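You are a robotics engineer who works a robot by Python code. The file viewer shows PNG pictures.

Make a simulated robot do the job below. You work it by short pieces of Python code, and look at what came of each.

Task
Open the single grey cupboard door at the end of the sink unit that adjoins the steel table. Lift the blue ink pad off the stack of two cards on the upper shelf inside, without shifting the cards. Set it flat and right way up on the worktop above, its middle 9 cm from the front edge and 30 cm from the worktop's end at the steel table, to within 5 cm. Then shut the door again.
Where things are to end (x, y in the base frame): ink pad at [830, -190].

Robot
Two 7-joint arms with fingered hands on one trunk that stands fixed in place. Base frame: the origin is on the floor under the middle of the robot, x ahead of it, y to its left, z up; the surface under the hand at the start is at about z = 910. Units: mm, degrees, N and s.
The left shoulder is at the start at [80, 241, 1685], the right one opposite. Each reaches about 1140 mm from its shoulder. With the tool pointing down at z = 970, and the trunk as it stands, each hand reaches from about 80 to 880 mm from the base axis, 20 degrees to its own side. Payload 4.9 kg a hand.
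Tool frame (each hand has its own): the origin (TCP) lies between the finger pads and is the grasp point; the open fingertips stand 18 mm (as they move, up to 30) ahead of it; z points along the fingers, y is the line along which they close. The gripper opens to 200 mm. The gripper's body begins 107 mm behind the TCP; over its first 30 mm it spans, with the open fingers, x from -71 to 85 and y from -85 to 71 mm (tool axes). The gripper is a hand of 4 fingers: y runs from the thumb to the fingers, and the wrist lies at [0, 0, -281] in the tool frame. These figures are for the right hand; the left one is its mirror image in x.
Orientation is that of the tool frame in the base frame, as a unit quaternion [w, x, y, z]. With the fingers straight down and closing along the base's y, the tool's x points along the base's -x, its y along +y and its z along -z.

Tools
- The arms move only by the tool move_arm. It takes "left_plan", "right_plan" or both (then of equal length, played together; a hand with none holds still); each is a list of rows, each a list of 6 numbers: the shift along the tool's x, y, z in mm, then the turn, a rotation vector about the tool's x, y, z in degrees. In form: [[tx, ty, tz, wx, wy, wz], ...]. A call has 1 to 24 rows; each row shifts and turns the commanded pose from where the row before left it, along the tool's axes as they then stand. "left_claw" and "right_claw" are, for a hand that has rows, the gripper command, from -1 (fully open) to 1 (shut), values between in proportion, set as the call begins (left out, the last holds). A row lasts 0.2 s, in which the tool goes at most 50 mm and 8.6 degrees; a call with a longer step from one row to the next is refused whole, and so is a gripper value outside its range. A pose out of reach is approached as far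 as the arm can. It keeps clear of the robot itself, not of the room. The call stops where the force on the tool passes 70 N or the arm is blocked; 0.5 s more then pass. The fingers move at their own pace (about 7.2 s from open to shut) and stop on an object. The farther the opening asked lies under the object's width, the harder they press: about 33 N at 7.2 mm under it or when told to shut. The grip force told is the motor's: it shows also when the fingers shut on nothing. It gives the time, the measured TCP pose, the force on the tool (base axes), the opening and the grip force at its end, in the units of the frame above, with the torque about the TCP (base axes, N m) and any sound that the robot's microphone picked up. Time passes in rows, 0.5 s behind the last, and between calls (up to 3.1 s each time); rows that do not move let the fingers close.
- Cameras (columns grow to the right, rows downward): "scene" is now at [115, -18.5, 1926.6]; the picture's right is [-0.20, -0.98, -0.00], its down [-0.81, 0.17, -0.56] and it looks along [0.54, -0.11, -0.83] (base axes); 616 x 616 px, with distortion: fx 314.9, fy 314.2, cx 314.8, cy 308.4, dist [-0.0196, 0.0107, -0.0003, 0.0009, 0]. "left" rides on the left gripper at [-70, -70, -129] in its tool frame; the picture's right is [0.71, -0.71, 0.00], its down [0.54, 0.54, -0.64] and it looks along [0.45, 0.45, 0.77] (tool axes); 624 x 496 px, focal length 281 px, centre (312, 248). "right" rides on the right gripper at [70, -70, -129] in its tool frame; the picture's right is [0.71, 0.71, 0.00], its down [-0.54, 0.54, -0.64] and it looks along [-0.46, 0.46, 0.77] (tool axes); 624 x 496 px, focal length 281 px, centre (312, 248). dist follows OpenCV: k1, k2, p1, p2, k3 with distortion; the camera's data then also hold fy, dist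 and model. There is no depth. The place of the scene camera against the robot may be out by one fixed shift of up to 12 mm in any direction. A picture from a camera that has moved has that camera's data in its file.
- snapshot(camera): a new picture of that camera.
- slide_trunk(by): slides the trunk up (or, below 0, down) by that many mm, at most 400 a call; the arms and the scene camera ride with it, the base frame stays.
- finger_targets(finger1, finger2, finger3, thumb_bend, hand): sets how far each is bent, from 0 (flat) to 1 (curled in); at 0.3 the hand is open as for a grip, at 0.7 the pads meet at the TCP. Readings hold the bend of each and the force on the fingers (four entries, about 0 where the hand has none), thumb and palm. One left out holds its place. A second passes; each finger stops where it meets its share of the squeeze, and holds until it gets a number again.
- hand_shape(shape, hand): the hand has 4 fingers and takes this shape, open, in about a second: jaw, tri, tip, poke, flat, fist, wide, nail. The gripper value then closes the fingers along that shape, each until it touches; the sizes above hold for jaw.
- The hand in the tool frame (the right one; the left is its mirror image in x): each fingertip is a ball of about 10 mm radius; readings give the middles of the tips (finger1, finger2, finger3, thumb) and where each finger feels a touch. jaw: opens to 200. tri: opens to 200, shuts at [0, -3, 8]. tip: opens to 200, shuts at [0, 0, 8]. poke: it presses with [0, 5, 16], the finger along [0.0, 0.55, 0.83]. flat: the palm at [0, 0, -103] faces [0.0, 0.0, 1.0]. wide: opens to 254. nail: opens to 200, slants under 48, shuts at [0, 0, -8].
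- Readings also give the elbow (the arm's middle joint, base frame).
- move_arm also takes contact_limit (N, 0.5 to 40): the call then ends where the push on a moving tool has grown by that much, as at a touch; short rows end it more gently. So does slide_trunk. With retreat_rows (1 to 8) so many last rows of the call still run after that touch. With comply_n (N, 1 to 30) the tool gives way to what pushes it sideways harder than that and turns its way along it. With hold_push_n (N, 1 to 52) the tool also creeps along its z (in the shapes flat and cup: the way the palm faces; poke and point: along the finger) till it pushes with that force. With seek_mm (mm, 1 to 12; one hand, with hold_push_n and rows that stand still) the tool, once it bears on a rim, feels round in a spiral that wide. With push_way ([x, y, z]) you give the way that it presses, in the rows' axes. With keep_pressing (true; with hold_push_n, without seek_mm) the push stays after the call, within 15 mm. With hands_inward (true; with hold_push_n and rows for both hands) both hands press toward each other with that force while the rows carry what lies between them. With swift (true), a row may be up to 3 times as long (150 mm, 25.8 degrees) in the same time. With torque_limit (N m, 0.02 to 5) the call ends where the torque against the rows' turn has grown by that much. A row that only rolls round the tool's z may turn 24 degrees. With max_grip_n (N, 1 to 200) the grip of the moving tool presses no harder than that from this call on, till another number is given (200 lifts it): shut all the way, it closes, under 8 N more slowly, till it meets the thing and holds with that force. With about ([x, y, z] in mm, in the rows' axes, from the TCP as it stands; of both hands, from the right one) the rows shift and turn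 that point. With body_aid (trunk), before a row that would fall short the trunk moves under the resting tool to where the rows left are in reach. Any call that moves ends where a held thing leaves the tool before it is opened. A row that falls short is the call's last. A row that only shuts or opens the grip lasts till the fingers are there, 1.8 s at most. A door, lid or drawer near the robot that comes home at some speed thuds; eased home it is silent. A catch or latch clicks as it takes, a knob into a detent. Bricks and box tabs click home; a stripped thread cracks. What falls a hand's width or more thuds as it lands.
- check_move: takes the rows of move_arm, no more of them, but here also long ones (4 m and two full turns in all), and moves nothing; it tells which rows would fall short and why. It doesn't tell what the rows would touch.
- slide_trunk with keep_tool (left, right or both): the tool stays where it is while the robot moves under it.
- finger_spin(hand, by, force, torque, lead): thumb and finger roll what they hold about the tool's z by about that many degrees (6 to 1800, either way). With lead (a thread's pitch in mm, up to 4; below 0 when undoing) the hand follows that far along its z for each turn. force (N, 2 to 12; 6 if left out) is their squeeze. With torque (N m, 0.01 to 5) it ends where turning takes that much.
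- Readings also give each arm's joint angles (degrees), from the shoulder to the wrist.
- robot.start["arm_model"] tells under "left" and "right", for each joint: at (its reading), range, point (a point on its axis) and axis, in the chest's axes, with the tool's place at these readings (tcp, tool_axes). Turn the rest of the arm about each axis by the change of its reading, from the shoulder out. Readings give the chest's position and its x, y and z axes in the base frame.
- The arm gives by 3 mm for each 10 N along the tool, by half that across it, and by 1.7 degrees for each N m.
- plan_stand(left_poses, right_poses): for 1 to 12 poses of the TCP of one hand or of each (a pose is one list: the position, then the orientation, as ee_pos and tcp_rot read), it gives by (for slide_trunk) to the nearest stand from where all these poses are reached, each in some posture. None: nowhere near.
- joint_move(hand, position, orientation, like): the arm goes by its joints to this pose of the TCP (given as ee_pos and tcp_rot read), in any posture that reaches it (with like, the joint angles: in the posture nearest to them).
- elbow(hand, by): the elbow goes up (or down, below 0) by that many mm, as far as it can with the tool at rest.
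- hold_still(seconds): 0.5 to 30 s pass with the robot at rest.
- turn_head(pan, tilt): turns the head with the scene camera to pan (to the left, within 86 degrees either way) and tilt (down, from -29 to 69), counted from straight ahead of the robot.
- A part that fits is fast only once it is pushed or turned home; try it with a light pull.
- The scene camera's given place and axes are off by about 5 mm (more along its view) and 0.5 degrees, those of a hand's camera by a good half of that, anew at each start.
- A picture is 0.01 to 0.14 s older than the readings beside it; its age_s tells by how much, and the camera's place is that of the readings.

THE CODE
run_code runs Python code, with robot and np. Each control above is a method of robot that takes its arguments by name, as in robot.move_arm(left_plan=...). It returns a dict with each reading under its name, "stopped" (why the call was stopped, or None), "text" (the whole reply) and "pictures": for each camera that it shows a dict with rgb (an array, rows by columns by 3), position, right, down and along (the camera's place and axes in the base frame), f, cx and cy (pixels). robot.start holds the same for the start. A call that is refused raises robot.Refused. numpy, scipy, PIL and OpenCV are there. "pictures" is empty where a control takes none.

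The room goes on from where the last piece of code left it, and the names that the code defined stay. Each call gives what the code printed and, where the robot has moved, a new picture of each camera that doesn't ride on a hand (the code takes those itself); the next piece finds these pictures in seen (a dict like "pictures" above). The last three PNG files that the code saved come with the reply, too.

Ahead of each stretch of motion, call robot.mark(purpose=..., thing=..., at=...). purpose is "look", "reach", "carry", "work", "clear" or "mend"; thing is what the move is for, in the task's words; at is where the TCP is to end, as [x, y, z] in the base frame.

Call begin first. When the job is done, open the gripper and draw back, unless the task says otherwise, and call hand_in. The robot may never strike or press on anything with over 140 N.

Request:
begin()

```text
The code runs in /workdir/runs/start0.
clock: 0.0
left_ee_pos: [547.6, 211.1, 1171.4]
left_tcp_rot: [-0.001, 0.001, 1.0, 0.001]
left_contact_force: [-0.1, -0.2, -0.3]
left_wrist_torque: [0.0, -0.02, 0.01]
left_width: 199.9
left_grasp_force: 0.1
left_shape: jaw
left_bend: [0.3, 0.3, 0.3, 0.3]
left_finger forces: [0.1, 0.1, 0.0, 0.0, 0.0, 0.1]
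left_fingertips: [[-109.9, 0.2, 7.2], [0.3, 110.2, 8.3], [110.3, -0.1, 8.0], [0.1, -110.1, 7.9]]
left_joint angles: [-68.6, 53.6, 99.7, 117.4, -53.3, -98.7, 40.9]
left_elbow: [248.8, -75.8, 1416.0]
right_ee_pos: [605.5, -304.0, 1114.4]
right_tcp_rot: [-0.001, 0.0, 1.0, 0.0]
right_contact_force: [0.9, 0.2, 0.1]
right_wrist_torque: [0.03, -0.03, -0.02]
right_width: 199.8
right_grasp_force: 0.1
right_shape: jaw
right_bend: [0.3, 0.3, 0.3, 0.3]
right_finger forces: [0.1, 0.0, 0.0, 0.0, 0.1, 0.0]
right_fingertips: [[109.0, 0.3, 8.4], [-0.2, 108.5, 7.6], [-108.5, -0.4, 7.4], [-0.6, -109.4, 9.0]]
right_joint angles: [24.6, 12.9, -20.9, 103.5, 5.0, -115.4, -92.0]
right_elbow: [211.2, -285.8, 1260.0]
trunk travel left (down, up): [-702.0, 138.0]
chest position: [5.8, -2.4, 1684.4]
chest axes: [[1.0, -0.0002, -0.0036], [0.0002, 1.0, 0.0013], [0.0036, -0.0013, 1.0]]
head pan, tilt: [-11.7, 56.1]
at 0 s; pictures: scene
```

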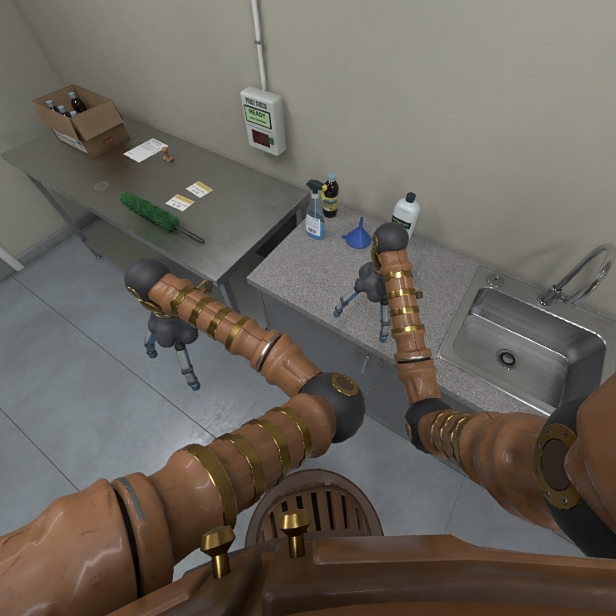

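```python
import json
from PIL import Image
s=robot.start
for k,v in s.items():
    if k not in('pictures','text'): print(k,v)
for c,p in s['pictures'].items():
    print(c,{k:v for k,v in p.items() if k!='rgb'})
def save(p,name,scale=2,crop=None):
    im=Image.fromarray(p['rgb'])
    if crop: im=im.crop(crop)
    im=im.resize((int(im.width*scale),int(im.height*scale)),Image.LANCZOS)
    im.save(name)
P0={}
for c in ['scene','left','right']:
    r=robot.snapshot(camera=c)
    P0[c]=r['pictures'][c]
    print(c,{k:v for k,v in P0[c].items() if k!='rgb'})
    save(P0[c],c+'0.png')
```

```text
stopped None
clock 0.0
left_ee_pos [547.6, 211.1, 1171.4]
left_tcp_rot [-0.001, 0.001, 1.0, 0.001]
left_contact_force [-0.1, -0.2, -0.3]
left_wrist_torque [0.0, -0.02, 0.01]
left_width 199.9
left_grasp_force 0.1
left_shape jaw
left_bend [0.3, 0.3, 0.3, 0.3]
left_finger forces [0.1, 0.1, 0.0, 0.0, 0.0, 0.1]
left_fingertips [[-109.9, 0.2, 7.2], [0.3, 110.2, 8.3], [110.3, -0.1, 8.0], [0.1, -110.1, 7.9]]
left_joint angles [-68.6, 53.6, 99.7, 117.4, -53.3, -98.7, 40.9]
left_elbow [248.8, -75.8, 1416.0]
right_ee_pos [605.5, -304.0, 1114.4]
right_tcp_rot [-0.001, 0.0, 1.0, 0.0]
right_contact_force [0.9, 0.2, 0.1]
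right_wrist_torque [0.03, -0.03, -0.02]
right_width 199.8
right_grasp_force 0.1
right_shape jaw
right_bend [0.3, 0.3, 0.3, 0.3]
right_finger forces [0.1, 0.0, 0.0, 0.0, 0.1, 0.0]
right_fingertips [[109.0, 0.3, 8.4], [-0.2, 108.5, 7.6], [-108.5, -0.4, 7.4], [-0.6, -109.4, 9.0]]
right_joint angles [24.6, 12.9, -20.9, 103.5, 5.0, -115.4, -92.0]
right_elbow [211.2, -285.8, 1260.0]
trunk travel left (down, up) [-702.0, 138.0]
chest position [5.8, -2.4, 1684.4]
chest axes [[1.0, -0.0002, -0.0036], [0.0002, 1.0, 0.0013], [0.0036, -0.0013, 1.0]]
head pan, tilt [-11.7, 56.1]
arm_model {'left': {'at': [-68.62, 53.64, 99.66, 117.38, -53.32, -98.7, 40.93], 'range': [[-107.0, 107.0], [-66.0, 124.0], [-147.0, 147.0], [2.0, 147.0], [-164.0, 164.0], [-115.0, 115.0], [-172.0, 172.0]], 'point': [[73.5, 243.2, 110.4], [73.9, 243.1, 0.1], [113.6, 142.4, -79.2], [242.7, -73.9, -269.6], [355.9, 5.7, -273.5], [537.6, 215.3, -230.3], [538.0, 215.2, -300.3]], 'axis': [[-0.0036, 0.0013, 1.0], [-0.9312, -0.3646, -0.0029], [-0.2957, 0.7506, 0.5909], [0.3665, -0.482, 0.7958], [-0.6473, -0.7465, -0.154], [0.7549, -0.6558, 0.0058], [-0.0062, 0.0016, 1.0]], 'slides': [False, False, False, False, False, False, False], 'tcp': [539.3, 214.8, -511.0], 'tool_axes': [[-1.0, 0.0009, -0.0062], [0.0009, 1.0, -0.0016], [0.0062, -0.0016, -1.0]]}, 'right': {'at': [24.59, 12.93, -20.85, 103.52, 5.04, -115.4, -92.04], 'range': [[-107.0, 107.0], [-66.0, 124.0], [-147.0, 147.0], [2.0, 147.0], [-164.0, 164.0], [-115.0, 115.0], [-172.0, 172.0]], 'point': [[73.5, -238.7, 111.0], [73.9, -238.8, 0.7], [101.7, -251.5, -129.9], [206.9, -283.3, -425.9], [343.6, -291.7, -405.7], [596.2, -300.6, -283.7], [596.7, -300.7, -353.7]], 'axis': [[0.0036, -0.0013, -1.0], [-0.4161, -0.9093, -0.0003], [0.207, -0.0944, -0.9738], [-0.0736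, -0.994, 0.0807], [0.9002, -0.0314, 0.4344], [-0.0356, -0.9994, 0.0016], [0.0061, -0.0018, -1.0]], 'slides': [False, False, False, False, False, False, False], 'tcp': [598.0, -301.1, -564.5], 'tool_axes': [[-1.0, 0.0, -0.0061], [0.0, 1.0, -0.0018], [0.0061, -0.0018, -1.0]]}}
scene {'position': array([ 115. ,  -18.5, 1926.6]), 'right': array([-2.023e-01, -9.793e-01, -5.000e-04]), 'down': array([-0.8146,  0.1686, -0.555 ]), 'along': array([ 0.5436, -0.1119, -0.8318]), 'f': 314.9, 'cx': 314.8, 'cy': 308.4, 'fy': 314.2, 'dist': array([-0.0196,  0.0107, -0.0003,  0.0009,  0.    ]), 'model': 'radial', 'age_s': 0.119}
right {'position': array([ 537. , -375.2, 1242.9]), 'right': array([-0.7087,  0.7055,  0.0015]), 'down': array([0.5405, 0.5418, 0.6438]), 'along': array([ 0.4534,  0.457 , -0.7653]), 'f': 281.1, 'cx': 312.0, 'cy': 248.0, 'age_s': 0.103}
left {'position': array([ 617.5,  141.4, 1300.5]), 'right': array([-0.7082, -0.706 ,  0.0015]), 'down': array([-0.5401,  0.5432,  0.6428]), 'along': array([-0.4546,  0.4545, -0.766 ]), 'f': 281.1, 'cx': 312.0, 'cy': 248.0, 'age_s': 0.096}
scene {'position': array([ 115. ,  -18.5, 1926.6]), 'right': array([-2.023e-01, -9.793e-01, -5.000e-04]), 'down': array([-0.8146,  0.1686, -0.555 ]), 'along': array([ 0.5436, -0.1119, -0.8318]), 'f': 314.9, 'cx': 314.8, 'cy': 308.4, 'fy': 314.2, 'dist': array([-0.0196,  0.0107, -0.0003,  0.0009,  0.    ]), 'model': 'radial', 'age_s': 0.119}
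left {'position': array([ 617.5,  141.4, 1300.5]), 'right': array([-0.7082, -0.706 ,  0.0015]), 'down': array([-0.5401,  0.5432,  0.6428]), 'along': array([-0.4546,  0.4545, -0.766 ]), 'f': 281.1, 'cx': 312.0, 'cy': 248.0, 'age_s': 0.096}
right {'position': array([ 537. , -375.2, 1242.9]), 'right': array([-0.7087,  0.7055,  0.0015]), 'down': array([0.5405, 0.5418, 0.6438]), 'along': array([ 0.4534,  0.457 , -0.7653]), 'f': 281.1, 'cx': 312.0, 'cy': 248.0, 'age_s': 0.103}
at 0 s; pictures: scene0.png, left0.png, right0.png
```

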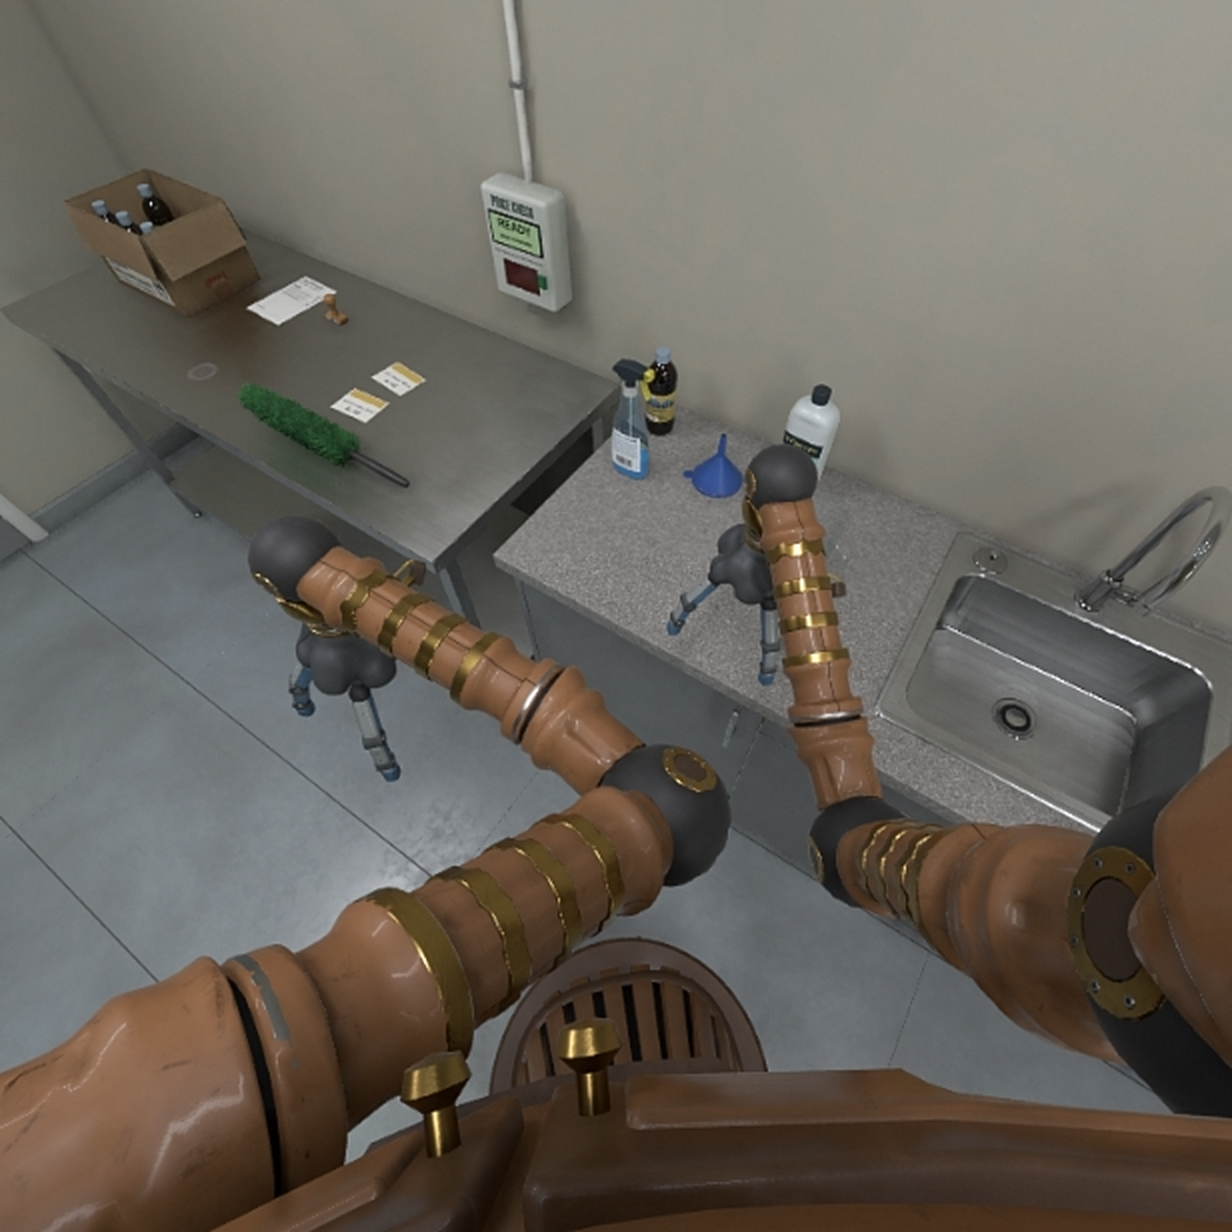

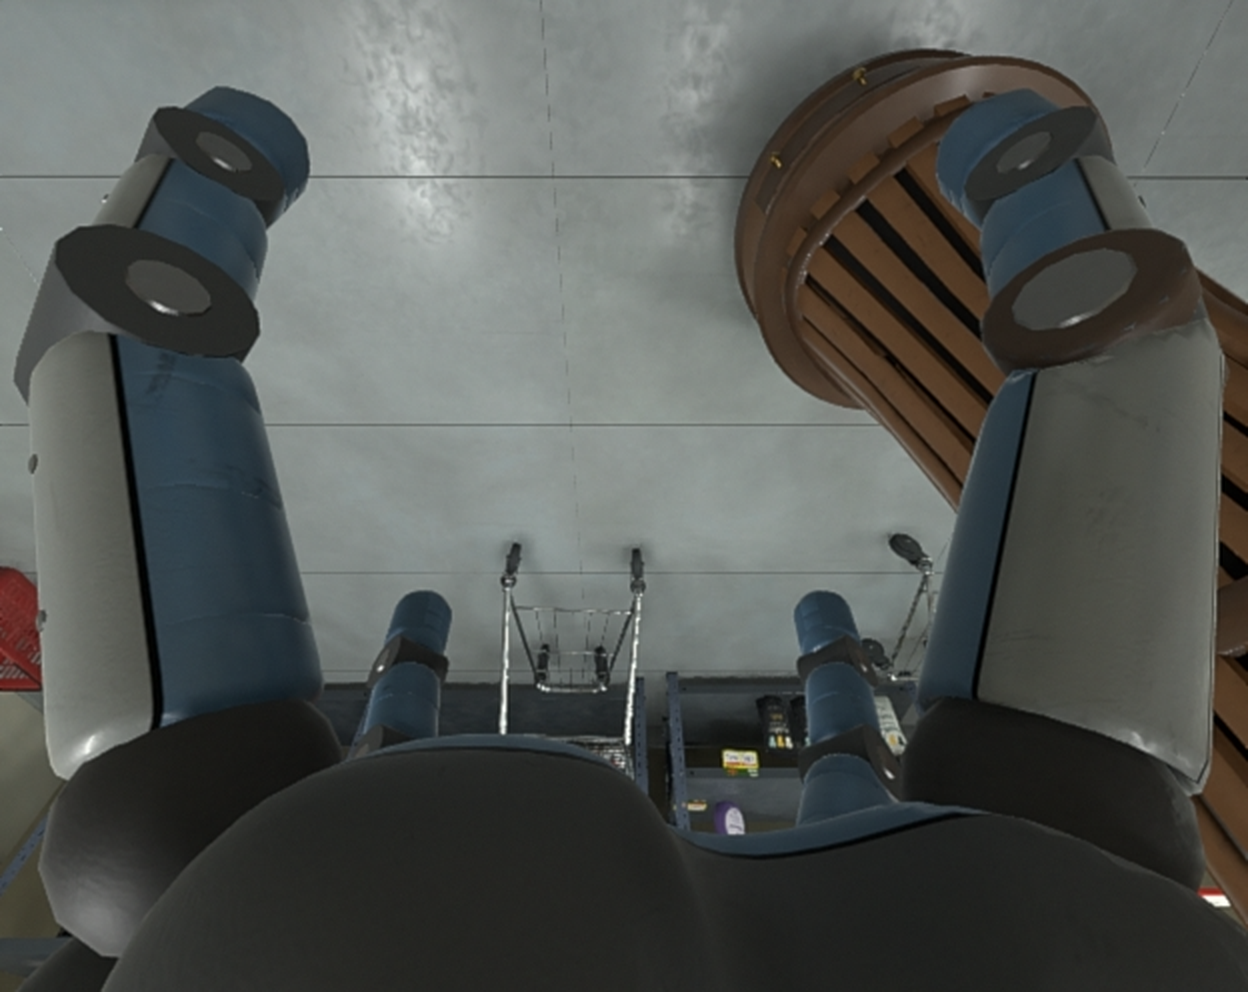

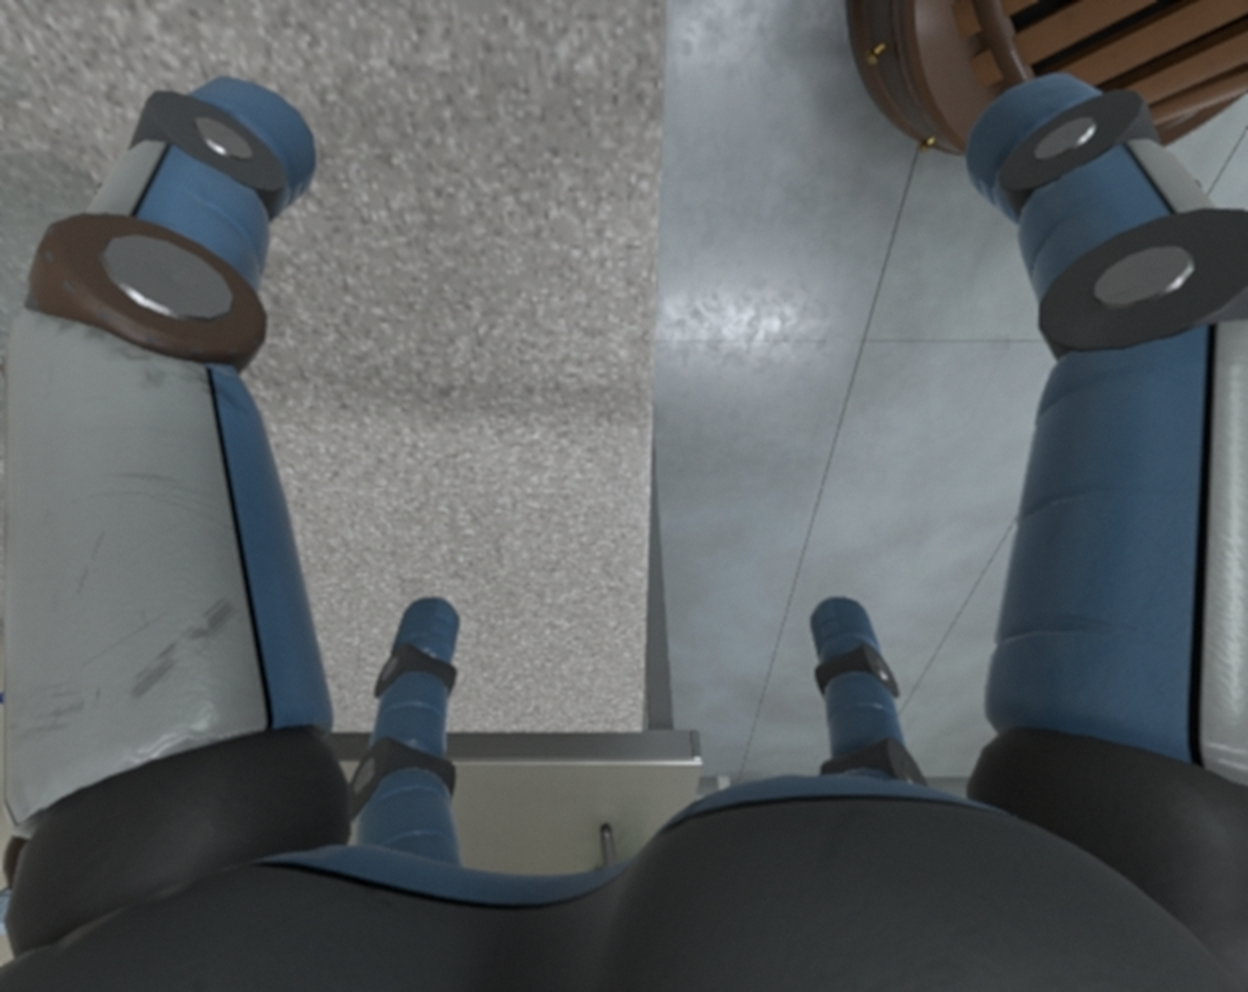

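```python
import cv2
from scipy.spatial.transform import Rotation as R
np.set_printoptions(precision=3,suppress=True,linewidth=150)
def ray(p,u,v):
    f=p['f'];fy=p.get('fy',f)
    if 'dist' in p and p['dist'] is not None:
        K=np.array([[f,0,p['cx']],[0,fy,p['cy']],[0,0,1]])
        x,y=cv2.undistortPoints(np.array([[[u,v]]],float),K,np.array(p['dist'],float))[0,0]
    else:
        x=(u-p['cx'])/f;y=(v-p['cy'])/fy
    d=np.array(p['right'])*x+np.array(p['down'])*y+np.array(p['along'])
    return np.array(p['position'],float),d/np.linalg.norm(d)
def onz(p,u,v,z):
    o,d=ray(p,u,v);return o+d*(z-o[2])/d[2]
def onplane(p,u,v,p0,n):
    o,d=ray(p,u,v);return o+d*np.dot(np.array(p0)-o,n)/np.dot(d,n)
def proj(p,X):
    X=np.atleast_2d(np.array(X,float))-np.array(p['position'])
    c=np.stack([X@np.array(p['right']),X@np.array(p['down']),X@np.array(p['along'])],1)
    f=p['f'];fy=p.get('fy',f)
    K=np.array([[f,0,p['cx']],[0,fy,p['cy']],[0,0,1]])
    d=np.array(p['dist'],float) if p.get('dist') is not None else np.zeros(5)
    uv,_=cv2.projectPoints(c,np.zeros(3),np.zeros(3),K,d)
    return uv[:,0,:]
def tri(obs):
    A=np.zeros((3,3));b=np.zeros(3);rs=[]
    for p,u,v in obs:
        o,d=ray(p,u,v);M=np.eye(3)-np.outer(d,d);A+=M;b+=M@o;rs.append((o,d))
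    X=np.linalg.solve(A,b)
    return X,[float(np.linalg.norm(np.cross(X-o,d))) for o,d in rs]
S=P0['scene']
for n,(u,v) in {'corner':(495,556),'edge':(780,719),'edge2':(985,822),'backcorner':(620,440),'tablecorner':(437,560)}.items():
    print(n,onz(S,u/2,v/2,910))
Rr=P0['right']
for (u,v) in [(666,2),(655,400),(645,728)]:
    print(onz(Rr,u/2,v/2,910))
save(S,'a.png',6,(230,250,430,450))
save(S,'b.png',14,(335,330,405,400))
```

```text
corner [985.089  87.873 910.   ]
edge [ 514.647 -369.583  910.   ]
edge2 [ 276.61 -631.7   910.  ]
backcorner [1283.214 -235.8    910.   ]
tablecorner [998.941 206.732 910.   ]
[ 518.371 -366.788  910.   ]
[ 659.496 -221.756  910.   ]
[970.124  95.882 910.   ]
at 0 s; pictures: a.png, b.png
```

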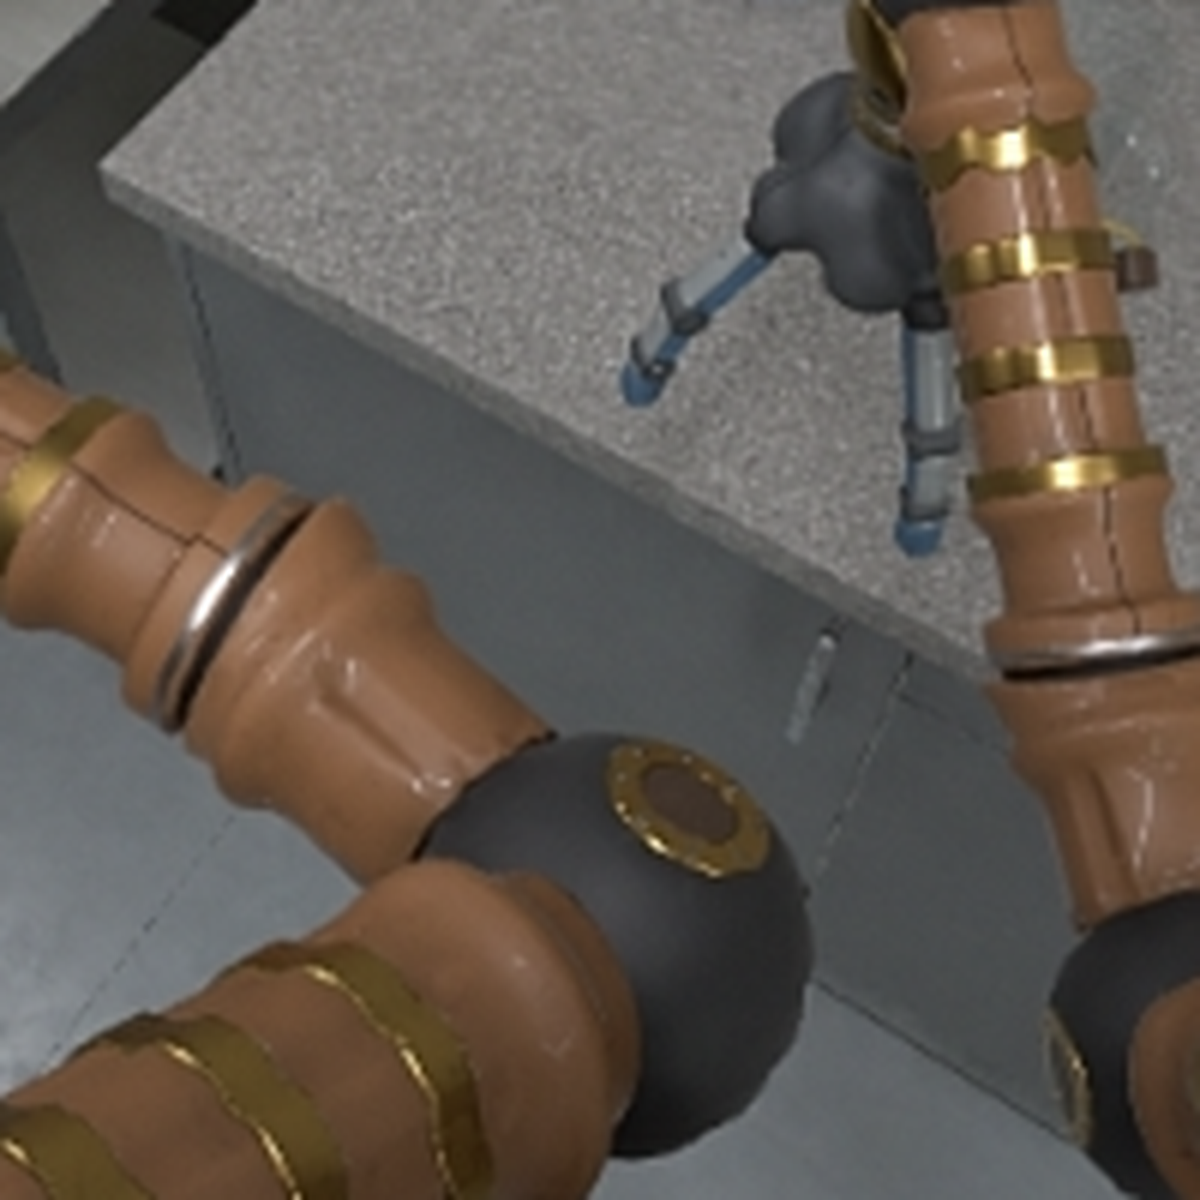

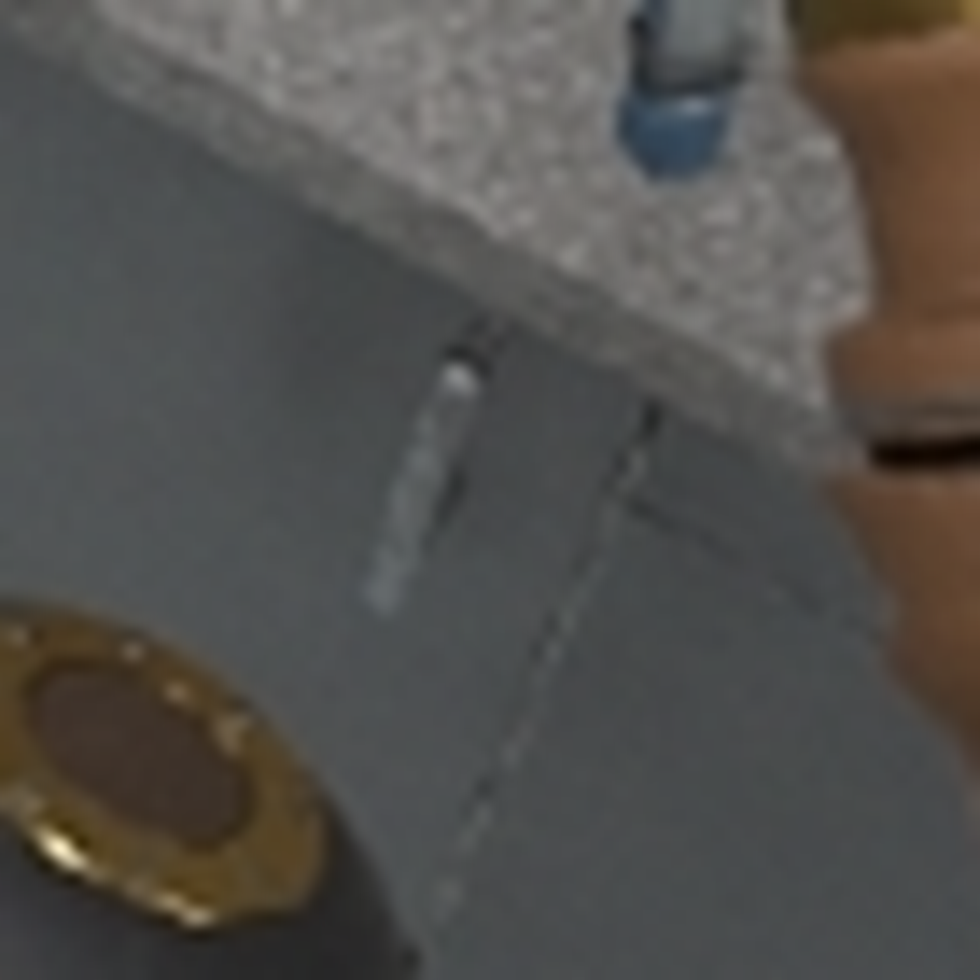

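```python
ang=np.radians(45.3)
U=-np.array([np.cos(ang),np.sin(ang),0]); N=np.array([-np.sin(ang),np.cos(ang),0]); Z=np.array([0,0,1.])
C=np.array([976,92,0.])
def toC(X):
    X=np.array(X,float)-C;return np.array([X@U,X@N,X@Z]).T
def toB(u,n,z): return C+U*u+N*n+Z*z
print('base',toC([0,0,0]),'Lsh',toC([80,241,1685]),'Rsh',toC([80,-241,1685]),'target',toC([830,-190,910]))
A=lambda x,y:(230+x/6-0.5,250+y/6-0.5)
B=lambda x,y:(335+x/14-0.5,330+y/14-0.5)
print('edge top')
for xy in [(100,162),(400,335),(700,505),(980,662)]: print(toC(onz(S,*A(*xy),910)))
print('edge',toC(onz(S,985/2-.5,822/2-.5,910)))
print('edge bottom',toC(onplane(S,*A(108,197),C,N)),toC(onplane(S,*B(520,322),C,N)))
for off in [-10,-20,-30,-40]:
    print(off)
    for n,uv in {'hinge gap top':A(178,243),'hinge gap low':A(232,450),'gap top':B(655,410),'gap low':B(440,900),'bottom':A(820,990),'bottom2':A(1060,1135),'post top base':B(500,320),'post low base':B(460,480)}.items():
        print('  ',n,toC(onplane(S,*uv,toB(0,off,0),N)))
    for n,uv in {'h top':B(458,375),'h bot':B(380,600)}.items():
        print('  ',n,toC(onplane(S,*uv,toB(0,off+32,0),N)))
# floor lines for angle
for a,b in [((30,556),(440,873)),((0,820),(155,980))]:
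    p=onz(S,a[0]/2-.5,a[1]/2-.5,0);q=onz(S,b[0]/2-.5,b[1]/2-.5,0);print(toC(p),toC(q),np.degrees(np.arctan2(*(p-q)[[1,0]])))
L=P0['left']
for a,b in [((10,176),(740,178)),((260,425),(870,425))]:
    p=onz(L,a[0]/2-.5,a[1]/2-.5,0);q=onz(L,b[0]/2-.5,b[1]/2-.5,0);print(toC(p),toC(q),np.degrees(np.arctan2(*(p-q)[[1,0]])))
for a,b in [((746,770),(917,152))]:
    p=onz(Rr,a[0]/2-.5,a[1]/2-.5,0);q=onz(Rr,b[0]/2-.5,b[1]/2-.5,0);print(toC(p),toC(q),np.degrees(np.arctan2(*(p-q)[[1,0]])))
for xy in [(735,240),(800,110),(930,50),(850,407)]: print('base rim',onz(L,xy[0]/2,xy[1]/2,30))
```

```text
base [751.907 629.028   0.   ] Lsh [ 524.333  741.682 1685.   ] Rsh [ 866.938  402.646 1685.   ] target [303.141 -94.581 910.   ]
edge top
[-13.338 -12.564 910.   ]
[245.136  -6.597 910.   ]
[472.07   -3.063 910.   ]
[661.495  -0.99  910.   ]
edge [1004.551  -12.65   910.   ]
edge bottom [  0.609  -0.    893.753] [583.451  -0.    882.402]
-10
   hinge gap top [ 49.42  -10.    864.609]
   hinge gap low [ 53.498 -10.    583.313]
   gap top [622.641 -10.    856.08 ]
   gap low [619.574 -10.    455.857]
   bottom [662.904 -10.    181.054]
   bottom2 [896.294 -10.    190.668]
   post top base [576.371 -10.    858.21 ]
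   post low base [580.025 -10.    757.907]
   h top [576.924  22.    881.956]
   h bot [575.538  22.    728.561]
-20
   hinge gap top [ 37.758 -20.    845.097]
   hinge gap low [ 41.911 -20.    558.632]
   gap top [621.511 -20.    836.412]
   gap low [618.387 -20.    428.835]
   bottom [662.513 -20.    148.983]
   bottom2 [900.192 -20.    158.774]
   post top base [574.39  -20.    838.581]
   post low base [578.112 -20.    736.434]
   h top [574.831  12.    861.563]
   h bot [573.417  12.    705.174]
-30
   hinge gap top [ 26.095 -30.    825.585]
   hinge gap low [ 30.324 -30.    533.952]
   gap top [620.38  -30.    816.743]
   gap low [617.201 -30.    401.813]
   bottom [662.123 -30.    116.911]
   bottom2 [904.089 -30.    126.879]
   post top base [572.409 -30.    818.951]
   post low base [576.199 -30.    714.962]
   h top [572.738   2.    841.171]
   h bot [571.297   2.    681.788]
-40
   hinge gap top [ 14.433 -40.    806.073]
   hinge gap low [ 18.736 -40.    509.271]
   gap top [619.25  -40.    797.074]
   gap low [616.014 -40.    374.791]
   bottom [661.732 -40.     84.84 ]
   bottom2 [907.987 -40.     94.985]
   post top base [570.429 -40.    799.321]
   post low base [574.285 -40.    693.489]
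   h top [570.644  -8.    820.779]
   h bot [569.176  -8.    658.401]
[-2186.162   513.384     0.   ] [  5.015 508.168   0.   ] 45.436383057079695
[-1228.29  1132.21     0.  ] [-449.105 1131.536    0.   ] 45.34953260733779
[-1036.425   516.55      0.   ] [452.633 530.681   0.   ] 44.756303471816004
[-780.898 1116.935    0.   ] [ 881.785 1129.83     0.   ] 44.85568107941097
[-2150.765   568.383     0.   ] [452.589 541.256   0.   ] 45.89701059597541
base rim [199.177 222.739  30.   ]
base rim [295.914  -5.426  30.   ]
base rim [ 207.394 -217.988   30.   ]
base rim [-340.389  265.499   30.   ]
at 0 s; pictures: none, as the robot has not moved
```

```python
def q2R(q): return R.from_quat([q[1],q[2],q[3],q[0]])
def R2q(r):
    q=r.as_quat();return [float(q[3]),float(q[0]),float(q[1]),float(q[2])]
AM=robot.start['arm_model']
def fk(hand,q,chest=None,axes=None):
    m=AM[hand];pts=np.array(m['point'],float);ax=np.array(m['axis'],float)
    ax/=np.linalg.norm(ax,axis=1)[:,None]
    Rm=np.eye(3);t=np.zeros(3);P=[];Ax=[]
    for i in range(7):
        p=Rm@pts[i]+t;a=Rm@ax[i];P.append(p);Ax.append(a)
        Ri=R.from_rotvec(a*np.radians(q[i]-m['at'][i])).as_matrix()
        Rm=Ri@Rm;t=Ri@(t-p)+p
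    tcp=Rm@np.array(m['tcp'])+t;T=Rm@np.array(m['tool_axes']).T
    c=np.array(chest if chest is not None else robot.start['chest position'])
    return tcp+c,T,np.array(P)+c,np.array(Ax)
def ik(hand,q0,pos,Rt,chest,it=60):
    q=np.array(q0,float);rg=np.array(AM[hand]['range'])
    for k in range(it):
        p,T,P,Ax=fk(hand,q,chest)
        e=np.r_[(pos-p)/300,R.from_matrix(Rt.as_matrix()@T.T).as_rotvec()]
        if np.linalg.norm(e)<1e-3:break
        J=np.vstack([np.cross(Ax,p-P).T/300,Ax.T])
        w=np.ones(7)
        for _ in range(3):
            Jw=J*w
            dq=np.degrees(w*(Jw.T@np.linalg.solve(Jw@Jw.T+1e-3*np.eye(6),e)))
            bad=((q>=rg[:,1]-1)&(dq>0))|((q<=rg[:,0]+1)&(dq<0))
            if not bad.any():break
            w[bad]=0
        dq*=min(1,10/max(1e-9,abs(dq).max()))
        q=np.clip(q+dq,rg[:,0],rg[:,1])
    return q,np.linalg.norm(e)
def orient(psi,tilt,xup=True,roll=0):
    # psi: hand's back direction turned from N toward -U ; tilt: down from horizontal
    b=-np.sin(np.radians(psi))*U+np.cos(np.radians(psi))*N
    z=-b*np.cos(np.radians(tilt))-Z*np.sin(np.radians(tilt))
    x=Z-z*(Z@z);x/=np.linalg.norm(x)
    if not xup:x=-x
    y=np.cross(z,x)
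    return R.from_matrix(np.stack([x,y,z],1))*R.from_rotvec([0,0,np.radians(roll)])
def rows_from(poses):
    out=[]
    for (p0,r0),(p1,r1) in zip(poses[:-1],poses[1:]):
        out.append([float(v) for v in np.r_[r0.inv().apply(p1-p0),np.degrees((r0.inv()*r1).as_rotvec())]])
    return out
def cur(r,h): return np.array(r[h+'_ee_pos'],float),q2R(r[h+'_tcp_rot'])
def line(a,b,n):
    rv=(a[1].inv()*b[1]).as_rotvec()
    return [(a[0]+(b[0]-a[0])*t,a[1]*R.from_rotvec(rv*t)) for t in np.linspace(0,1,n+1)]
last=robot.start
for h in ['left','right']:
  for xup in [True,False]:
    for psi in [-30,0]:
        print(h,xup,psi,np.degrees((cur(last,h)[1].inv()*orient(psi,20,xup)).magnitude()))
for xup in [True,False]:
    tgt=(toB(600,120,1200),orient(-20,15,xup))
    r=robot.check_move(left_plan=rows_from(line(cur(last,'left'),tgt,20)))
    print(r)
def doorpose(th,rel,tilt,xup,H=(20,-30),hu=552,hn=32,z=755):
    t=np.radians(th)
    return toB(H[0]+hu*np.cos(t)-hn*np.sin(t),H[1]+hu*np.sin(t)+hn*np.cos(t),z),orient(th+rel,tilt,xup)
for rel in [0,-20,-35]:
  for tilt in [0,15,30]:
    ps=[list(map(float,doorpose(th,rel,tilt,False)[0]))+R2q(doorpose(th,rel,tilt,False)[1]) for th in [0,20,40,60,80]]
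    print(rel,tilt,robot.plan_stand(left_poses=ps)['text'])
```

```text
left True -30 168.1200878449592
left True 0 143.8305403382192
left False -30 71.43945599147308
left False 0 81.56797280373081
right True -30 167.96092645600018
right True 0 143.67519178092314
right False -30 71.44546280764477
right False 0 81.58422075484886
{'stopped': None, 'text': 'left hand would fall short: row 14, 15, 16, 17, 18, 19, 20 (row 14: the arm would meet the other arm; short by 6.0 mm and 2.0 degrees; the last pose is in reach with the trunk moved by 50.0 mm; with body_aid the robot looks for a place from which the rows are in reach)\nleft fingertips at the last pose, as now bent (base frame): [[449.0, -240.0, 1091.0], [429.0, -352.0, 1198.0], [501.0, -263.0, 1304.0], [521.0, -152.0, 1197.0]]', 'left hand would fall short': 'row 14, 15, 16, 17, 18, 19, 20 (row 14: the arm would meet the other arm; short by 6.0 mm and 2.0 degrees; the last pose is in reach with the trunk moved by 50.0 mm; with body_aid the robot looks for a place from which the rows are in reach)', 'left fingertips at the last pose, as now bent (base frame)': [[449.0, -240.0, 1091.0], [429.0, -352.0, 1198.0], [501.0, -263.0, 1304.0], [521.0, -152.0, 1197.0]], 'pictures': {}}
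{'stopped': None, 'text': "left hand would fall short: row 10, 11, 12, 13, 14, 15, 16, 17, 18, 19, 20 (row 10: the arm would meet the robot's body; short by 12.0 mm and 2.0 degrees; the last pose is in reach with the trunk moved by 100.0 mm; with body_aid the robot looks for a place from which the rows are in reach)\nleft fingertips at the last pose, as now bent (base frame): [[501.0, -263.0, 1304.0], [521.0, -151.0, 1198.0], [450.0, -240.0, 1092.0], [430.0, -351.0, 1198.0]]", 'left hand would fall short': "row 10, 11, 12, 13, 14, 15, 16, 17, 18, 19, 20 (row 10: the arm would meet the robot's body; short by 12.0 mm and 2.0 degrees; the last pose is in reach with the trunk moved by 100.0 mm; with body_aid the robot looks for a place from which the rows are in reach)", 'left fingertips at the last pose, as now bent (base frame)': [[501.0, -263.0, 1304.0], [521.0, -151.0, 1198.0], [450.0, -240.0, 1092.0], [430.0, -351.0, 1198.0]], 'pictures': {}}
0 0 by: None
0 15 by: None
0 30 by: -600.0
-20 0 by: None
-20 15 by: -400.0
-20 30 by: -300.0
-35 0 by: None
-35 15 by: None
-35 30 by: None
at 0 s; pictures: scene
```

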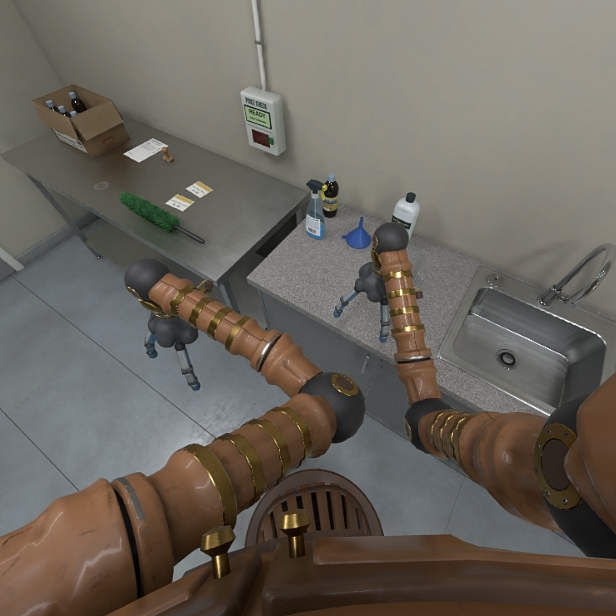

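```python
rng=np.random.default_rng(0)
CH=np.array(robot.start['chest position'])
def allik(hand,pos,Rt,chest,n=60):
    rg=np.array(AM[hand]['range']);out=[]
    for k in range(n):
        q,e=ik(hand,rng.uniform(rg[:,0],rg[:,1]),pos,Rt,chest,80)
        if e<2e-3: out.append(q)
    return sorted(out,key=lambda q:(np.sign(q[5]),q[2]))
ch=CH+[0,0,-400]
for th in [0,40,80]:
    p,r_=doorpose(th,-15,20,False)
    print('th',th)
    sol=allik('left',p,r_,ch)
    for q in sol[::3]:
        P=fk('left',q,ch)[2]
        print(q.round(0),'elbow',P[3].round(0),'wrist',P[5].round(0))
for rel in [0,-10,-20,-30]:
  for tilt in [0,15,30]:
    print(rel,tilt,[robot.plan_stand(left_poses=[list(map(float,doorpose(th,rel,tilt,False)[0]))+R2q(doorpose(th,rel,tilt,False)[1])])['by'] for th in [0,20,40,60,70,80,90]])
```

```text
th 0
[  -3.   55. -116.   91.  -22.  -74. -164.] elbow [ 435.  187. 1016.] wrist [ 343. -182.  851.]
[  7.  33. -98.  91. -36. -61. 172.] elbow [322. 228. 906.] wrist [ 343. -182.  851.]
[ 59. -39. -77.  91.  -5. -16.  55.] elbow [-28. -16. 932.] wrist [ 343. -182.  851.]
[ 69. -60. -60.  91.  39. -24. -15.] elbow [ -20. -124. 1042.] wrist [ 343. -182.  851.]
[ 73. -66. -55.  91.  44. -30. -28.] elbow [  -1. -152. 1081.] wrist [ 343. -182.  851.]
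[-21.   7. -41.  91. -45. -42. 144.] elbow [150. 185. 844.] wrist [ 343. -182.  851.]
[-107.   65.  125.   91.   43.  -29.  -27.] elbow [  -3. -149. 1077.] wrist [ 343. -182.  851.]
[-99.  74. 134.  91.  46. -38. -43.] elbow [  41. -181. 1135.] wrist [ 343. -182.  851.]
[  81.   -7. -135.   91.  135.   35.  -47.] elbow [ 97. 152. 845.] wrist [ 343. -182.  851.]
[  -7.   62. -122.   91.  164.   76.   24.] elbow [ 459.  158. 1058.] wrist [ 343. -182.  851.]
[  62.  -47.  -71.   91. -163.   17. -156.] elbow [-35. -58. 969.] wrist [ 343. -182.  851.]
[ -5.  10. -61.  91. 135.  45. -32.] elbow [173. 196. 847.] wrist [ 343. -182.  851.]
[  73.  -66.  -55.   91. -136.   30.  152.] elbow [  -1. -152. 1081.] wrist [ 343. -182.  851.]
[-105.    8.   52.   91.  135.   34.  -48.] elbow [ 91. 147. 845.] wrist [ 343. -182.  851.]
th 40
[  71.   68. -147.  119. -113.  -11. -119.] elbow [ 231.  612. 1082.] wrist [339. 285. 851.]
[  78.   63. -145.  119. -164.   -5.  -72.] elbow [ 182.  612. 1053.] wrist [339. 285. 851.]
[ 107.   45. -142.  119.   91.  -31.   18.] elbow [ 19. 530. 947.] wrist [339. 285. 851.]
[ 33. -26. -14. 119.  64. -92.   3.] elbow [-50. 143. 866.] wrist [339. 285. 851.]
[-25. -28.  21. 119.  76. -66.  13.] elbow [-73. 329. 871.] wrist [339. 285. 851.]
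[-45. -33.  30. 119.  81. -54.  16.] elbow [-56. 405. 889.] wrist [339. 285. 851.]
[-100.  -62.   36.  119.  164.   -5.  -41.] elbow [ 168.  610. 1044.] wrist [339. 285. 851.]
[  79.   63. -145.  119.   11.    5.  113.] elbow [ 180.  611. 1052.] wrist [339. 285. 851.]
[  83.   60. -144.  119.  -46.    6.  168.] elbow [ 149.  606. 1033.] wrist [339. 285. 851.]
[  89.   56. -142.  119.  -71.   12. -171.] elbow [ 111.  594. 1009.] wrist [339. 285. 851.]
[  78.  -38.  -35.  119. -135.  115.  167.] elbow [ 53.  -9. 912.] wrist [339. 285. 851.]
[  68.  -34.  -32.  119. -129.  109.  172.] elbow [ 20.  24. 896.] wrist [339. 285. 851.]
[-102.  -63.   35.  119.   16.    5.  108.] elbow [ 182.  612. 1053.] wrist [339. 285. 851.]
[ -92.  -57.   37.  119.  -70.   12. -172.] elbow [ 115.  595. 1011.] wrist [339. 285. 851.]
th 80
[  61.   68. -120.   50.  149.  -96.  -42.] elbow [ 308.  578. 1096.] wrist [637. 645. 851.]
[  65.   52.  -85.   50.  116. -109.  -30.] elbow [ 268.  544. 1012.] wrist [637. 646. 851.]
[  63.   46.  -71.   50.  104. -115.  -28.] elbow [265. 520. 986.] wrist [637. 646. 851.]
[  63.   46.  -71.   50.  104. -115.  -28.] elbow [264. 520. 985.] wrist [636. 646. 851.]
[  17.   74.  136.   50. -105. -115.  -86.] elbow [ 476.  389. 1135.] wrist [637. 646. 851.]
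[  21.   77.  147.   50. -115. -109.  -84.] elbow [ 473.  413. 1153.] wrist [637. 646. 851.]
[  54.   75. -140.   50.   -9.   92.  127.] elbow [ 350.  569. 1142.] wrist [637. 646. 851.]
[  63.   64. -111.   50.  -39.   99.  141.] elbow [ 294.  575. 1075.] wrist [637. 646. 851.]
[ 16.  74. 136.  50.  76. 115.  94.] elbow [ 477.  387. 1134.] wrist [636. 645. 851.]
[ 21.  77. 147.  50.  65. 109.  96.] elbow [ 473.  414. 1154.] wrist [637. 646. 851.]
[ 21.  77. 147.  50.  65. 109.  96.] elbow [ 473.  414. 1154.] wrist [636. 646. 851.]
0 0 [-400.0, -400.0, -400.0, -500.0, -700.0, None, None]
0 15 [-300.0, -300.0, -300.0, -400.0, -600.0, -700.0, None]
0 30 [-300.0, -200.0, -200.0, -300.0, -500.0, -700.0, None]
-10 0 [-400.0, -300.0, -300.0, -500.0, -600.0, -700.0, None]
-10 15 [-300.0, -300.0, -300.0, -400.0, -500.0, -700.0, None]
-10 30 [-300.0, -200.0, -200.0, -300.0, -400.0, -700.0, -700.0]
-20 0 [-400.0, -300.0, -300.0, -400.0, -600.0, -700.0, None]
-20 15 [-400.0, -300.0, -300.0, -400.0, -500.0, -700.0, None]
-20 30 [-300.0, -200.0, -200.0, -300.0, -400.0, -600.0, -700.0]
-30 0 [-400.0, -300.0, -300.0, -400.0, -500.0, -700.0, -700.0]
-30 15 [-300.0, -300.0, -200.0, -300.0, -400.0, -700.0, -700.0]
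-30 30 [-200.0, -200.0, -200.0, -300.0, -400.0, -500.0, -700.0]
at 0 s; pictures: scene
```

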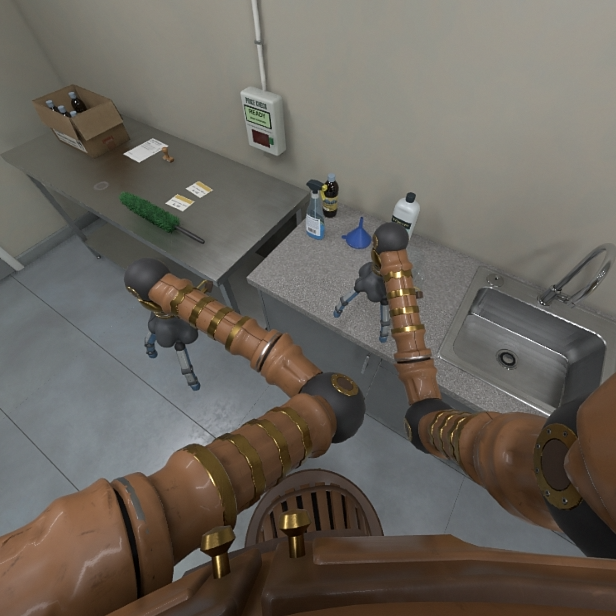

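```python
def chk(**k):
    r=robot.check_move(**k);return '\n'.join(l for l in r['text'].split('\n') if 'fingertips' not in l)
def sim(hand,poses,q0,chest,show=True):
    q=np.array(q0,float);out=[]
    for p,r_ in poses:
        q,e=ik(hand,q,p,r_,chest);P=fk(hand,q,chest)[2];out.append(q)
        if show:print(q.round(0),'e%.3f'%e,'elbowC',toC(P[3]).round(0),'elbowB',P[3].round(0),'wristC',toC(P[5]).round(0))
    return out
for (u,n,z,psi,tilt,roll) in [(830,130,1150,-50,45,0),(830,130,1100,-40,45,0),(830,120,1100,-40,45,90),(830,120,1100,-40,45,-90),(800,120,1100,-60,45,0)]:
    tgt=(toB(u,n,z),orient(psi,tilt,False,roll))
    ps=line(cur(last,'right'),tgt,20)
    print((u,n,z,psi,tilt,roll),chk(right_plan=rows_from(ps)))
    qs=sim('right',ps,last['right_joint angles'],CH,False);sim('right',ps[-1:],qs[-1],CH)
```

```text
(830, 130, 1150, -50, 45, 0) every row is in reach
[  46.  -40.   19.  138.   52.  -79. -154.] e0.000 elbowC [ 876.  657. 1315.] elbowB [-107.  -68. 1315.] wristC [ 982.  258. 1349.]
(830, 130, 1100, -40, 45, 0) every row is in reach
[  39.  -46.   16.  134.   47.  -60. -146.] e0.000 elbowC [ 910.  692. 1344.] elbowB [-156.  -68. 1344.] wristC [ 958.  282. 1299.]
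(830, 120, 1100, -40, 45, 90) every row is in reach
[ 60. -41.   8. 133.  46. -72. -67.] e0.000 elbowC [ 802.  656. 1320.] elbowB [ -55.  -17. 1320.] wristC [ 958.  272. 1299.]
(830, 120, 1100, -40, 45, -90) right hand would fall short: row 15, 16, 17, 18, 19, 20 (row 15: joint 1, 3 at its end (1 is at the shoulder); short by 18.0 mm and 5.0 degrees; another posture of the arm reaches the last pose; with body_aid the robot looks for a place from which the rows are in reach)
[ -19.  -63.   25.  133.   17.  -29. -171.] e0.000 elbowC [1217.  559. 1450.] elbowB [-277. -380. 1450.] wristC [ 958.  272. 1299.]
(800, 120, 1100, -60, 45, 0) right hand would fall short: row 20 (row 20: the arm would meet the robot's body; short by 3.0 mm and 1.0 degrees; another posture of the arm reaches the last pose; with body_aid the robot looks for a place from which the rows are in reach)
[  44.  -35.   16.  130.   52.  -82. -163.] e0.000 elbowC [ 881.  624. 1295.] elbowB [ -87.  -95. 1295.] wristC [ 972.  219. 1299.]
at 0 s; pictures: scene
```

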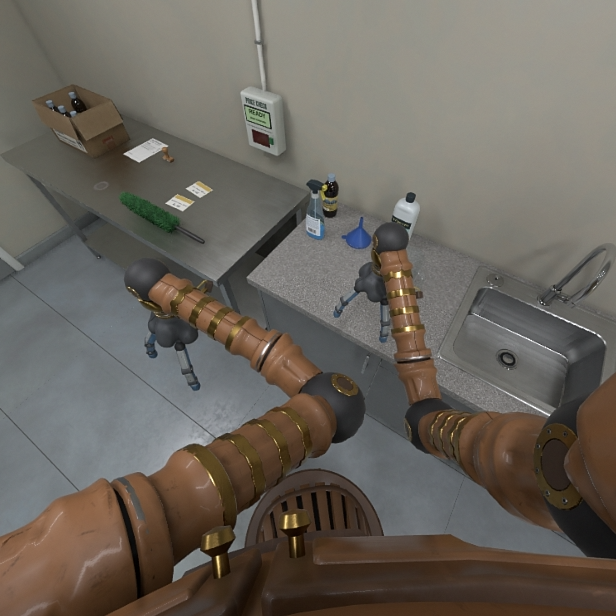

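```python
def param_path(a,b,n,f):
    a=np.array(a,float);b=np.array(b,float)
    return [f(*(a+(b-a)*t)) for t in np.linspace(0,1,n+1)]
def PO(u,n,z,psi,tilt,roll): return toB(u,n,z),orient(psi,tilt,False,roll)
def toPar(pose,psi=None):
    p,r_=pose;z=r_.apply([0,0,1]);tilt=np.degrees(np.arcsin(-z[2]))
    if psi is None: psi=np.degrees(np.arctan2(z@U,-z@N))
    rv=(orient(psi,tilt,False).inv()*r_).as_rotvec()
    return np.r_[toC(p),psi,tilt,np.degrees(rv[2])]
print(toPar(cur(last,'right'),-40),toPar(cur(last,'left'),0))
ra=toPar(cur(last,'right'),-40)
for rb in [(830,130,1100,-40,45,135),(830,130,1100,-40,45,180),(830,130,1100,-40,45,225)]:
    ps=param_path(ra,rb,8,PO);ps[0]=cur(last,'right')
    print(rb,chk(right_plan=rows_from(ps)))
rps=param_path(ra,(830,130,1100,-40,45,180),6,PO);rps[0]=cur(last,'right')
la=toPar(cur(last,'left'),0)
up=np.array([0,0,400.])
for roll in [0,180,-180]:
  for rel,tilt in [(0,15),(-15,20),(0,30),(15,20)]:
    g=toPar(doorpose(0,rel,tilt,False));g[5]=roll;g[2]+=400
    pre=g.copy();pre[1]+=100;pre[2]+=30
    ps=param_path(la,pre,10,PO);ps[0]=cur(last,'left')
    for th in [0,10,20,30,40,50,60,70,80]:
        p,r_=doorpose(th,rel,tilt,roll!=0);ps.append((p+up,r_))
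    rr=rows_from(rps);rr+=[[0]*6]*(len(ps)-1-len(rr))
    print(roll,rel,tilt,chk(left_plan=rows_from(ps),right_plan=rr))
```

```text
[ 542.084  -15.193 1114.4    -40.      89.885   -4.7  ] [ 216.678  388.281 1171.4      0.      89.838  -44.585]
(830, 130, 1100, -40, 45, 135) every row is in reach
(830, 130, 1100, -40, 45, 180) every row is in reach
(830, 130, 1100, -40, 45, 225) every row is in reach
0 0 15 left hand would fall short: row 7, 8, 9, 10, 11, 12, 13, 14, 15, 16, 17, 18, 19 (row 7: the arm would meet the other arm; short by 6.0 mm and 1.0 degrees; another posture of the arm reaches the last pose; with body_aid the robot looks for a place from which the rows are in reach)
0 -15 20 left hand would fall short: row 7, 8, 9, 10, 11, 12, 13, 14, 15, 16, 17, 18, 19 (row 7: the arm would meet the other arm; short by 34.0 mm and 6.0 degrees; another posture of the arm reaches the last pose; with body_aid the robot looks for a place from which the rows are in reach)
0 0 30 left hand would fall short: row 8, 9, 10, 11, 12, 13 (row 8: the arm would meet the other arm; short by 45.0 mm and 7.0 degrees; another posture of the arm reaches the last pose; with body_aid the robot looks for a place from which the rows are in reach)
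0 15 20 left hand would fall short: row 9, 10, 11, 19 (row 9: the arm would meet the other arm; short by 21.0 mm and 4.0 degrees; the last pose is in reach with the trunk moved by -150.0 mm; with body_aid the robot looks for a place from which the rows are in reach)
180 0 15 left hand would fall short: row 9, 10, 11, 12, 13, 14, 15, 16, 17, 18, 19 (row 9: joint 1, 7 at its end (1 is at the shoulder); short by 7.0 mm and 4.0 degrees; another posture of the arm reaches the last pose; with body_aid the robot looks for a place from which the rows are in reach)
right hand would fall short: row 5 (row 5: the arm would meet the other arm; short by 35.0 mm and 20.0 degrees; another posture of the arm reaches the last pose; with body_aid the robot looks for a place from which the rows are in reach)
180 -15 20 left hand would fall short: row 6, 7, 8, 9, 10, 11, 12, 13, 14, 15, 16, 17, 18, 19 (row 6: the arm would meet the other arm; short by 46.0 mm and 23.0 degrees; another posture of the arm reaches the last pose; with body_aid the robot looks for a place from which the rows are in reach)
180 0 30 left hand would fall short: row 7, 8, 9, 10, 11, 12, 13, 14, 15, 16, 17, 18, 19 (row 7: the arm would meet the other arm; short by 44.0 mm and 22.0 degrees; another posture of the arm reaches the last pose; with body_aid the robot looks for a place from which the rows are in reach)
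180 15 20 left hand would fall short: row 10, 11, 12, 13, 14, 15, 16, 17, 18, 19 (row 10: joint 1, 7 at its end (1 is at the shoulder); short by 38.0 mm and 20.0 degrees; the last pose is in reach with the trunk moved by -150.0 mm; with body_aid the robot looks for a place from which the rows are in reach)
-180 0 15 left hand would fall short: row 7, 8, 9, 10, 11, 12, 13, 14, 15, 16, 17, 18, 19 (row 7: the arm would meet the other arm; short by 6.0 mm and 2.0 degrees; another posture of the arm reaches the last pose; with body_aid the robot looks for a place from which the rows are in reach)
-180 -15 20 left hand would fall short: row 7, 8, 9, 10, 11, 12, 13, 14, 15, 16, 17, 18, 19 (row 7: the arm would meet the other arm; short by 32.0 mm and 11.0 degrees; another posture of the arm reaches the last pose; with body_aid the robot looks for a place from which the rows are in reach)
-180 0 30 left hand would fall short: row 8, 9, 10, 11, 12, 13 (row 8: the arm would meet the other arm; short by 44.0 mm and 14.0 degrees; another posture of the arm reaches the last pose; with body_aid the robot looks for a place from which the rows are in reach)
-180 15 20 left hand would fall short: row 9, 10, 11, 19 (row 9: the arm would meet the other arm; short by 18.0 mm and 6.0 degrees; the last pose is in reach with the trunk moved by -150.0 mm; with body_aid the robot looks for a place from which the rows are in reach)
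at 0 s; pictures: scene
```

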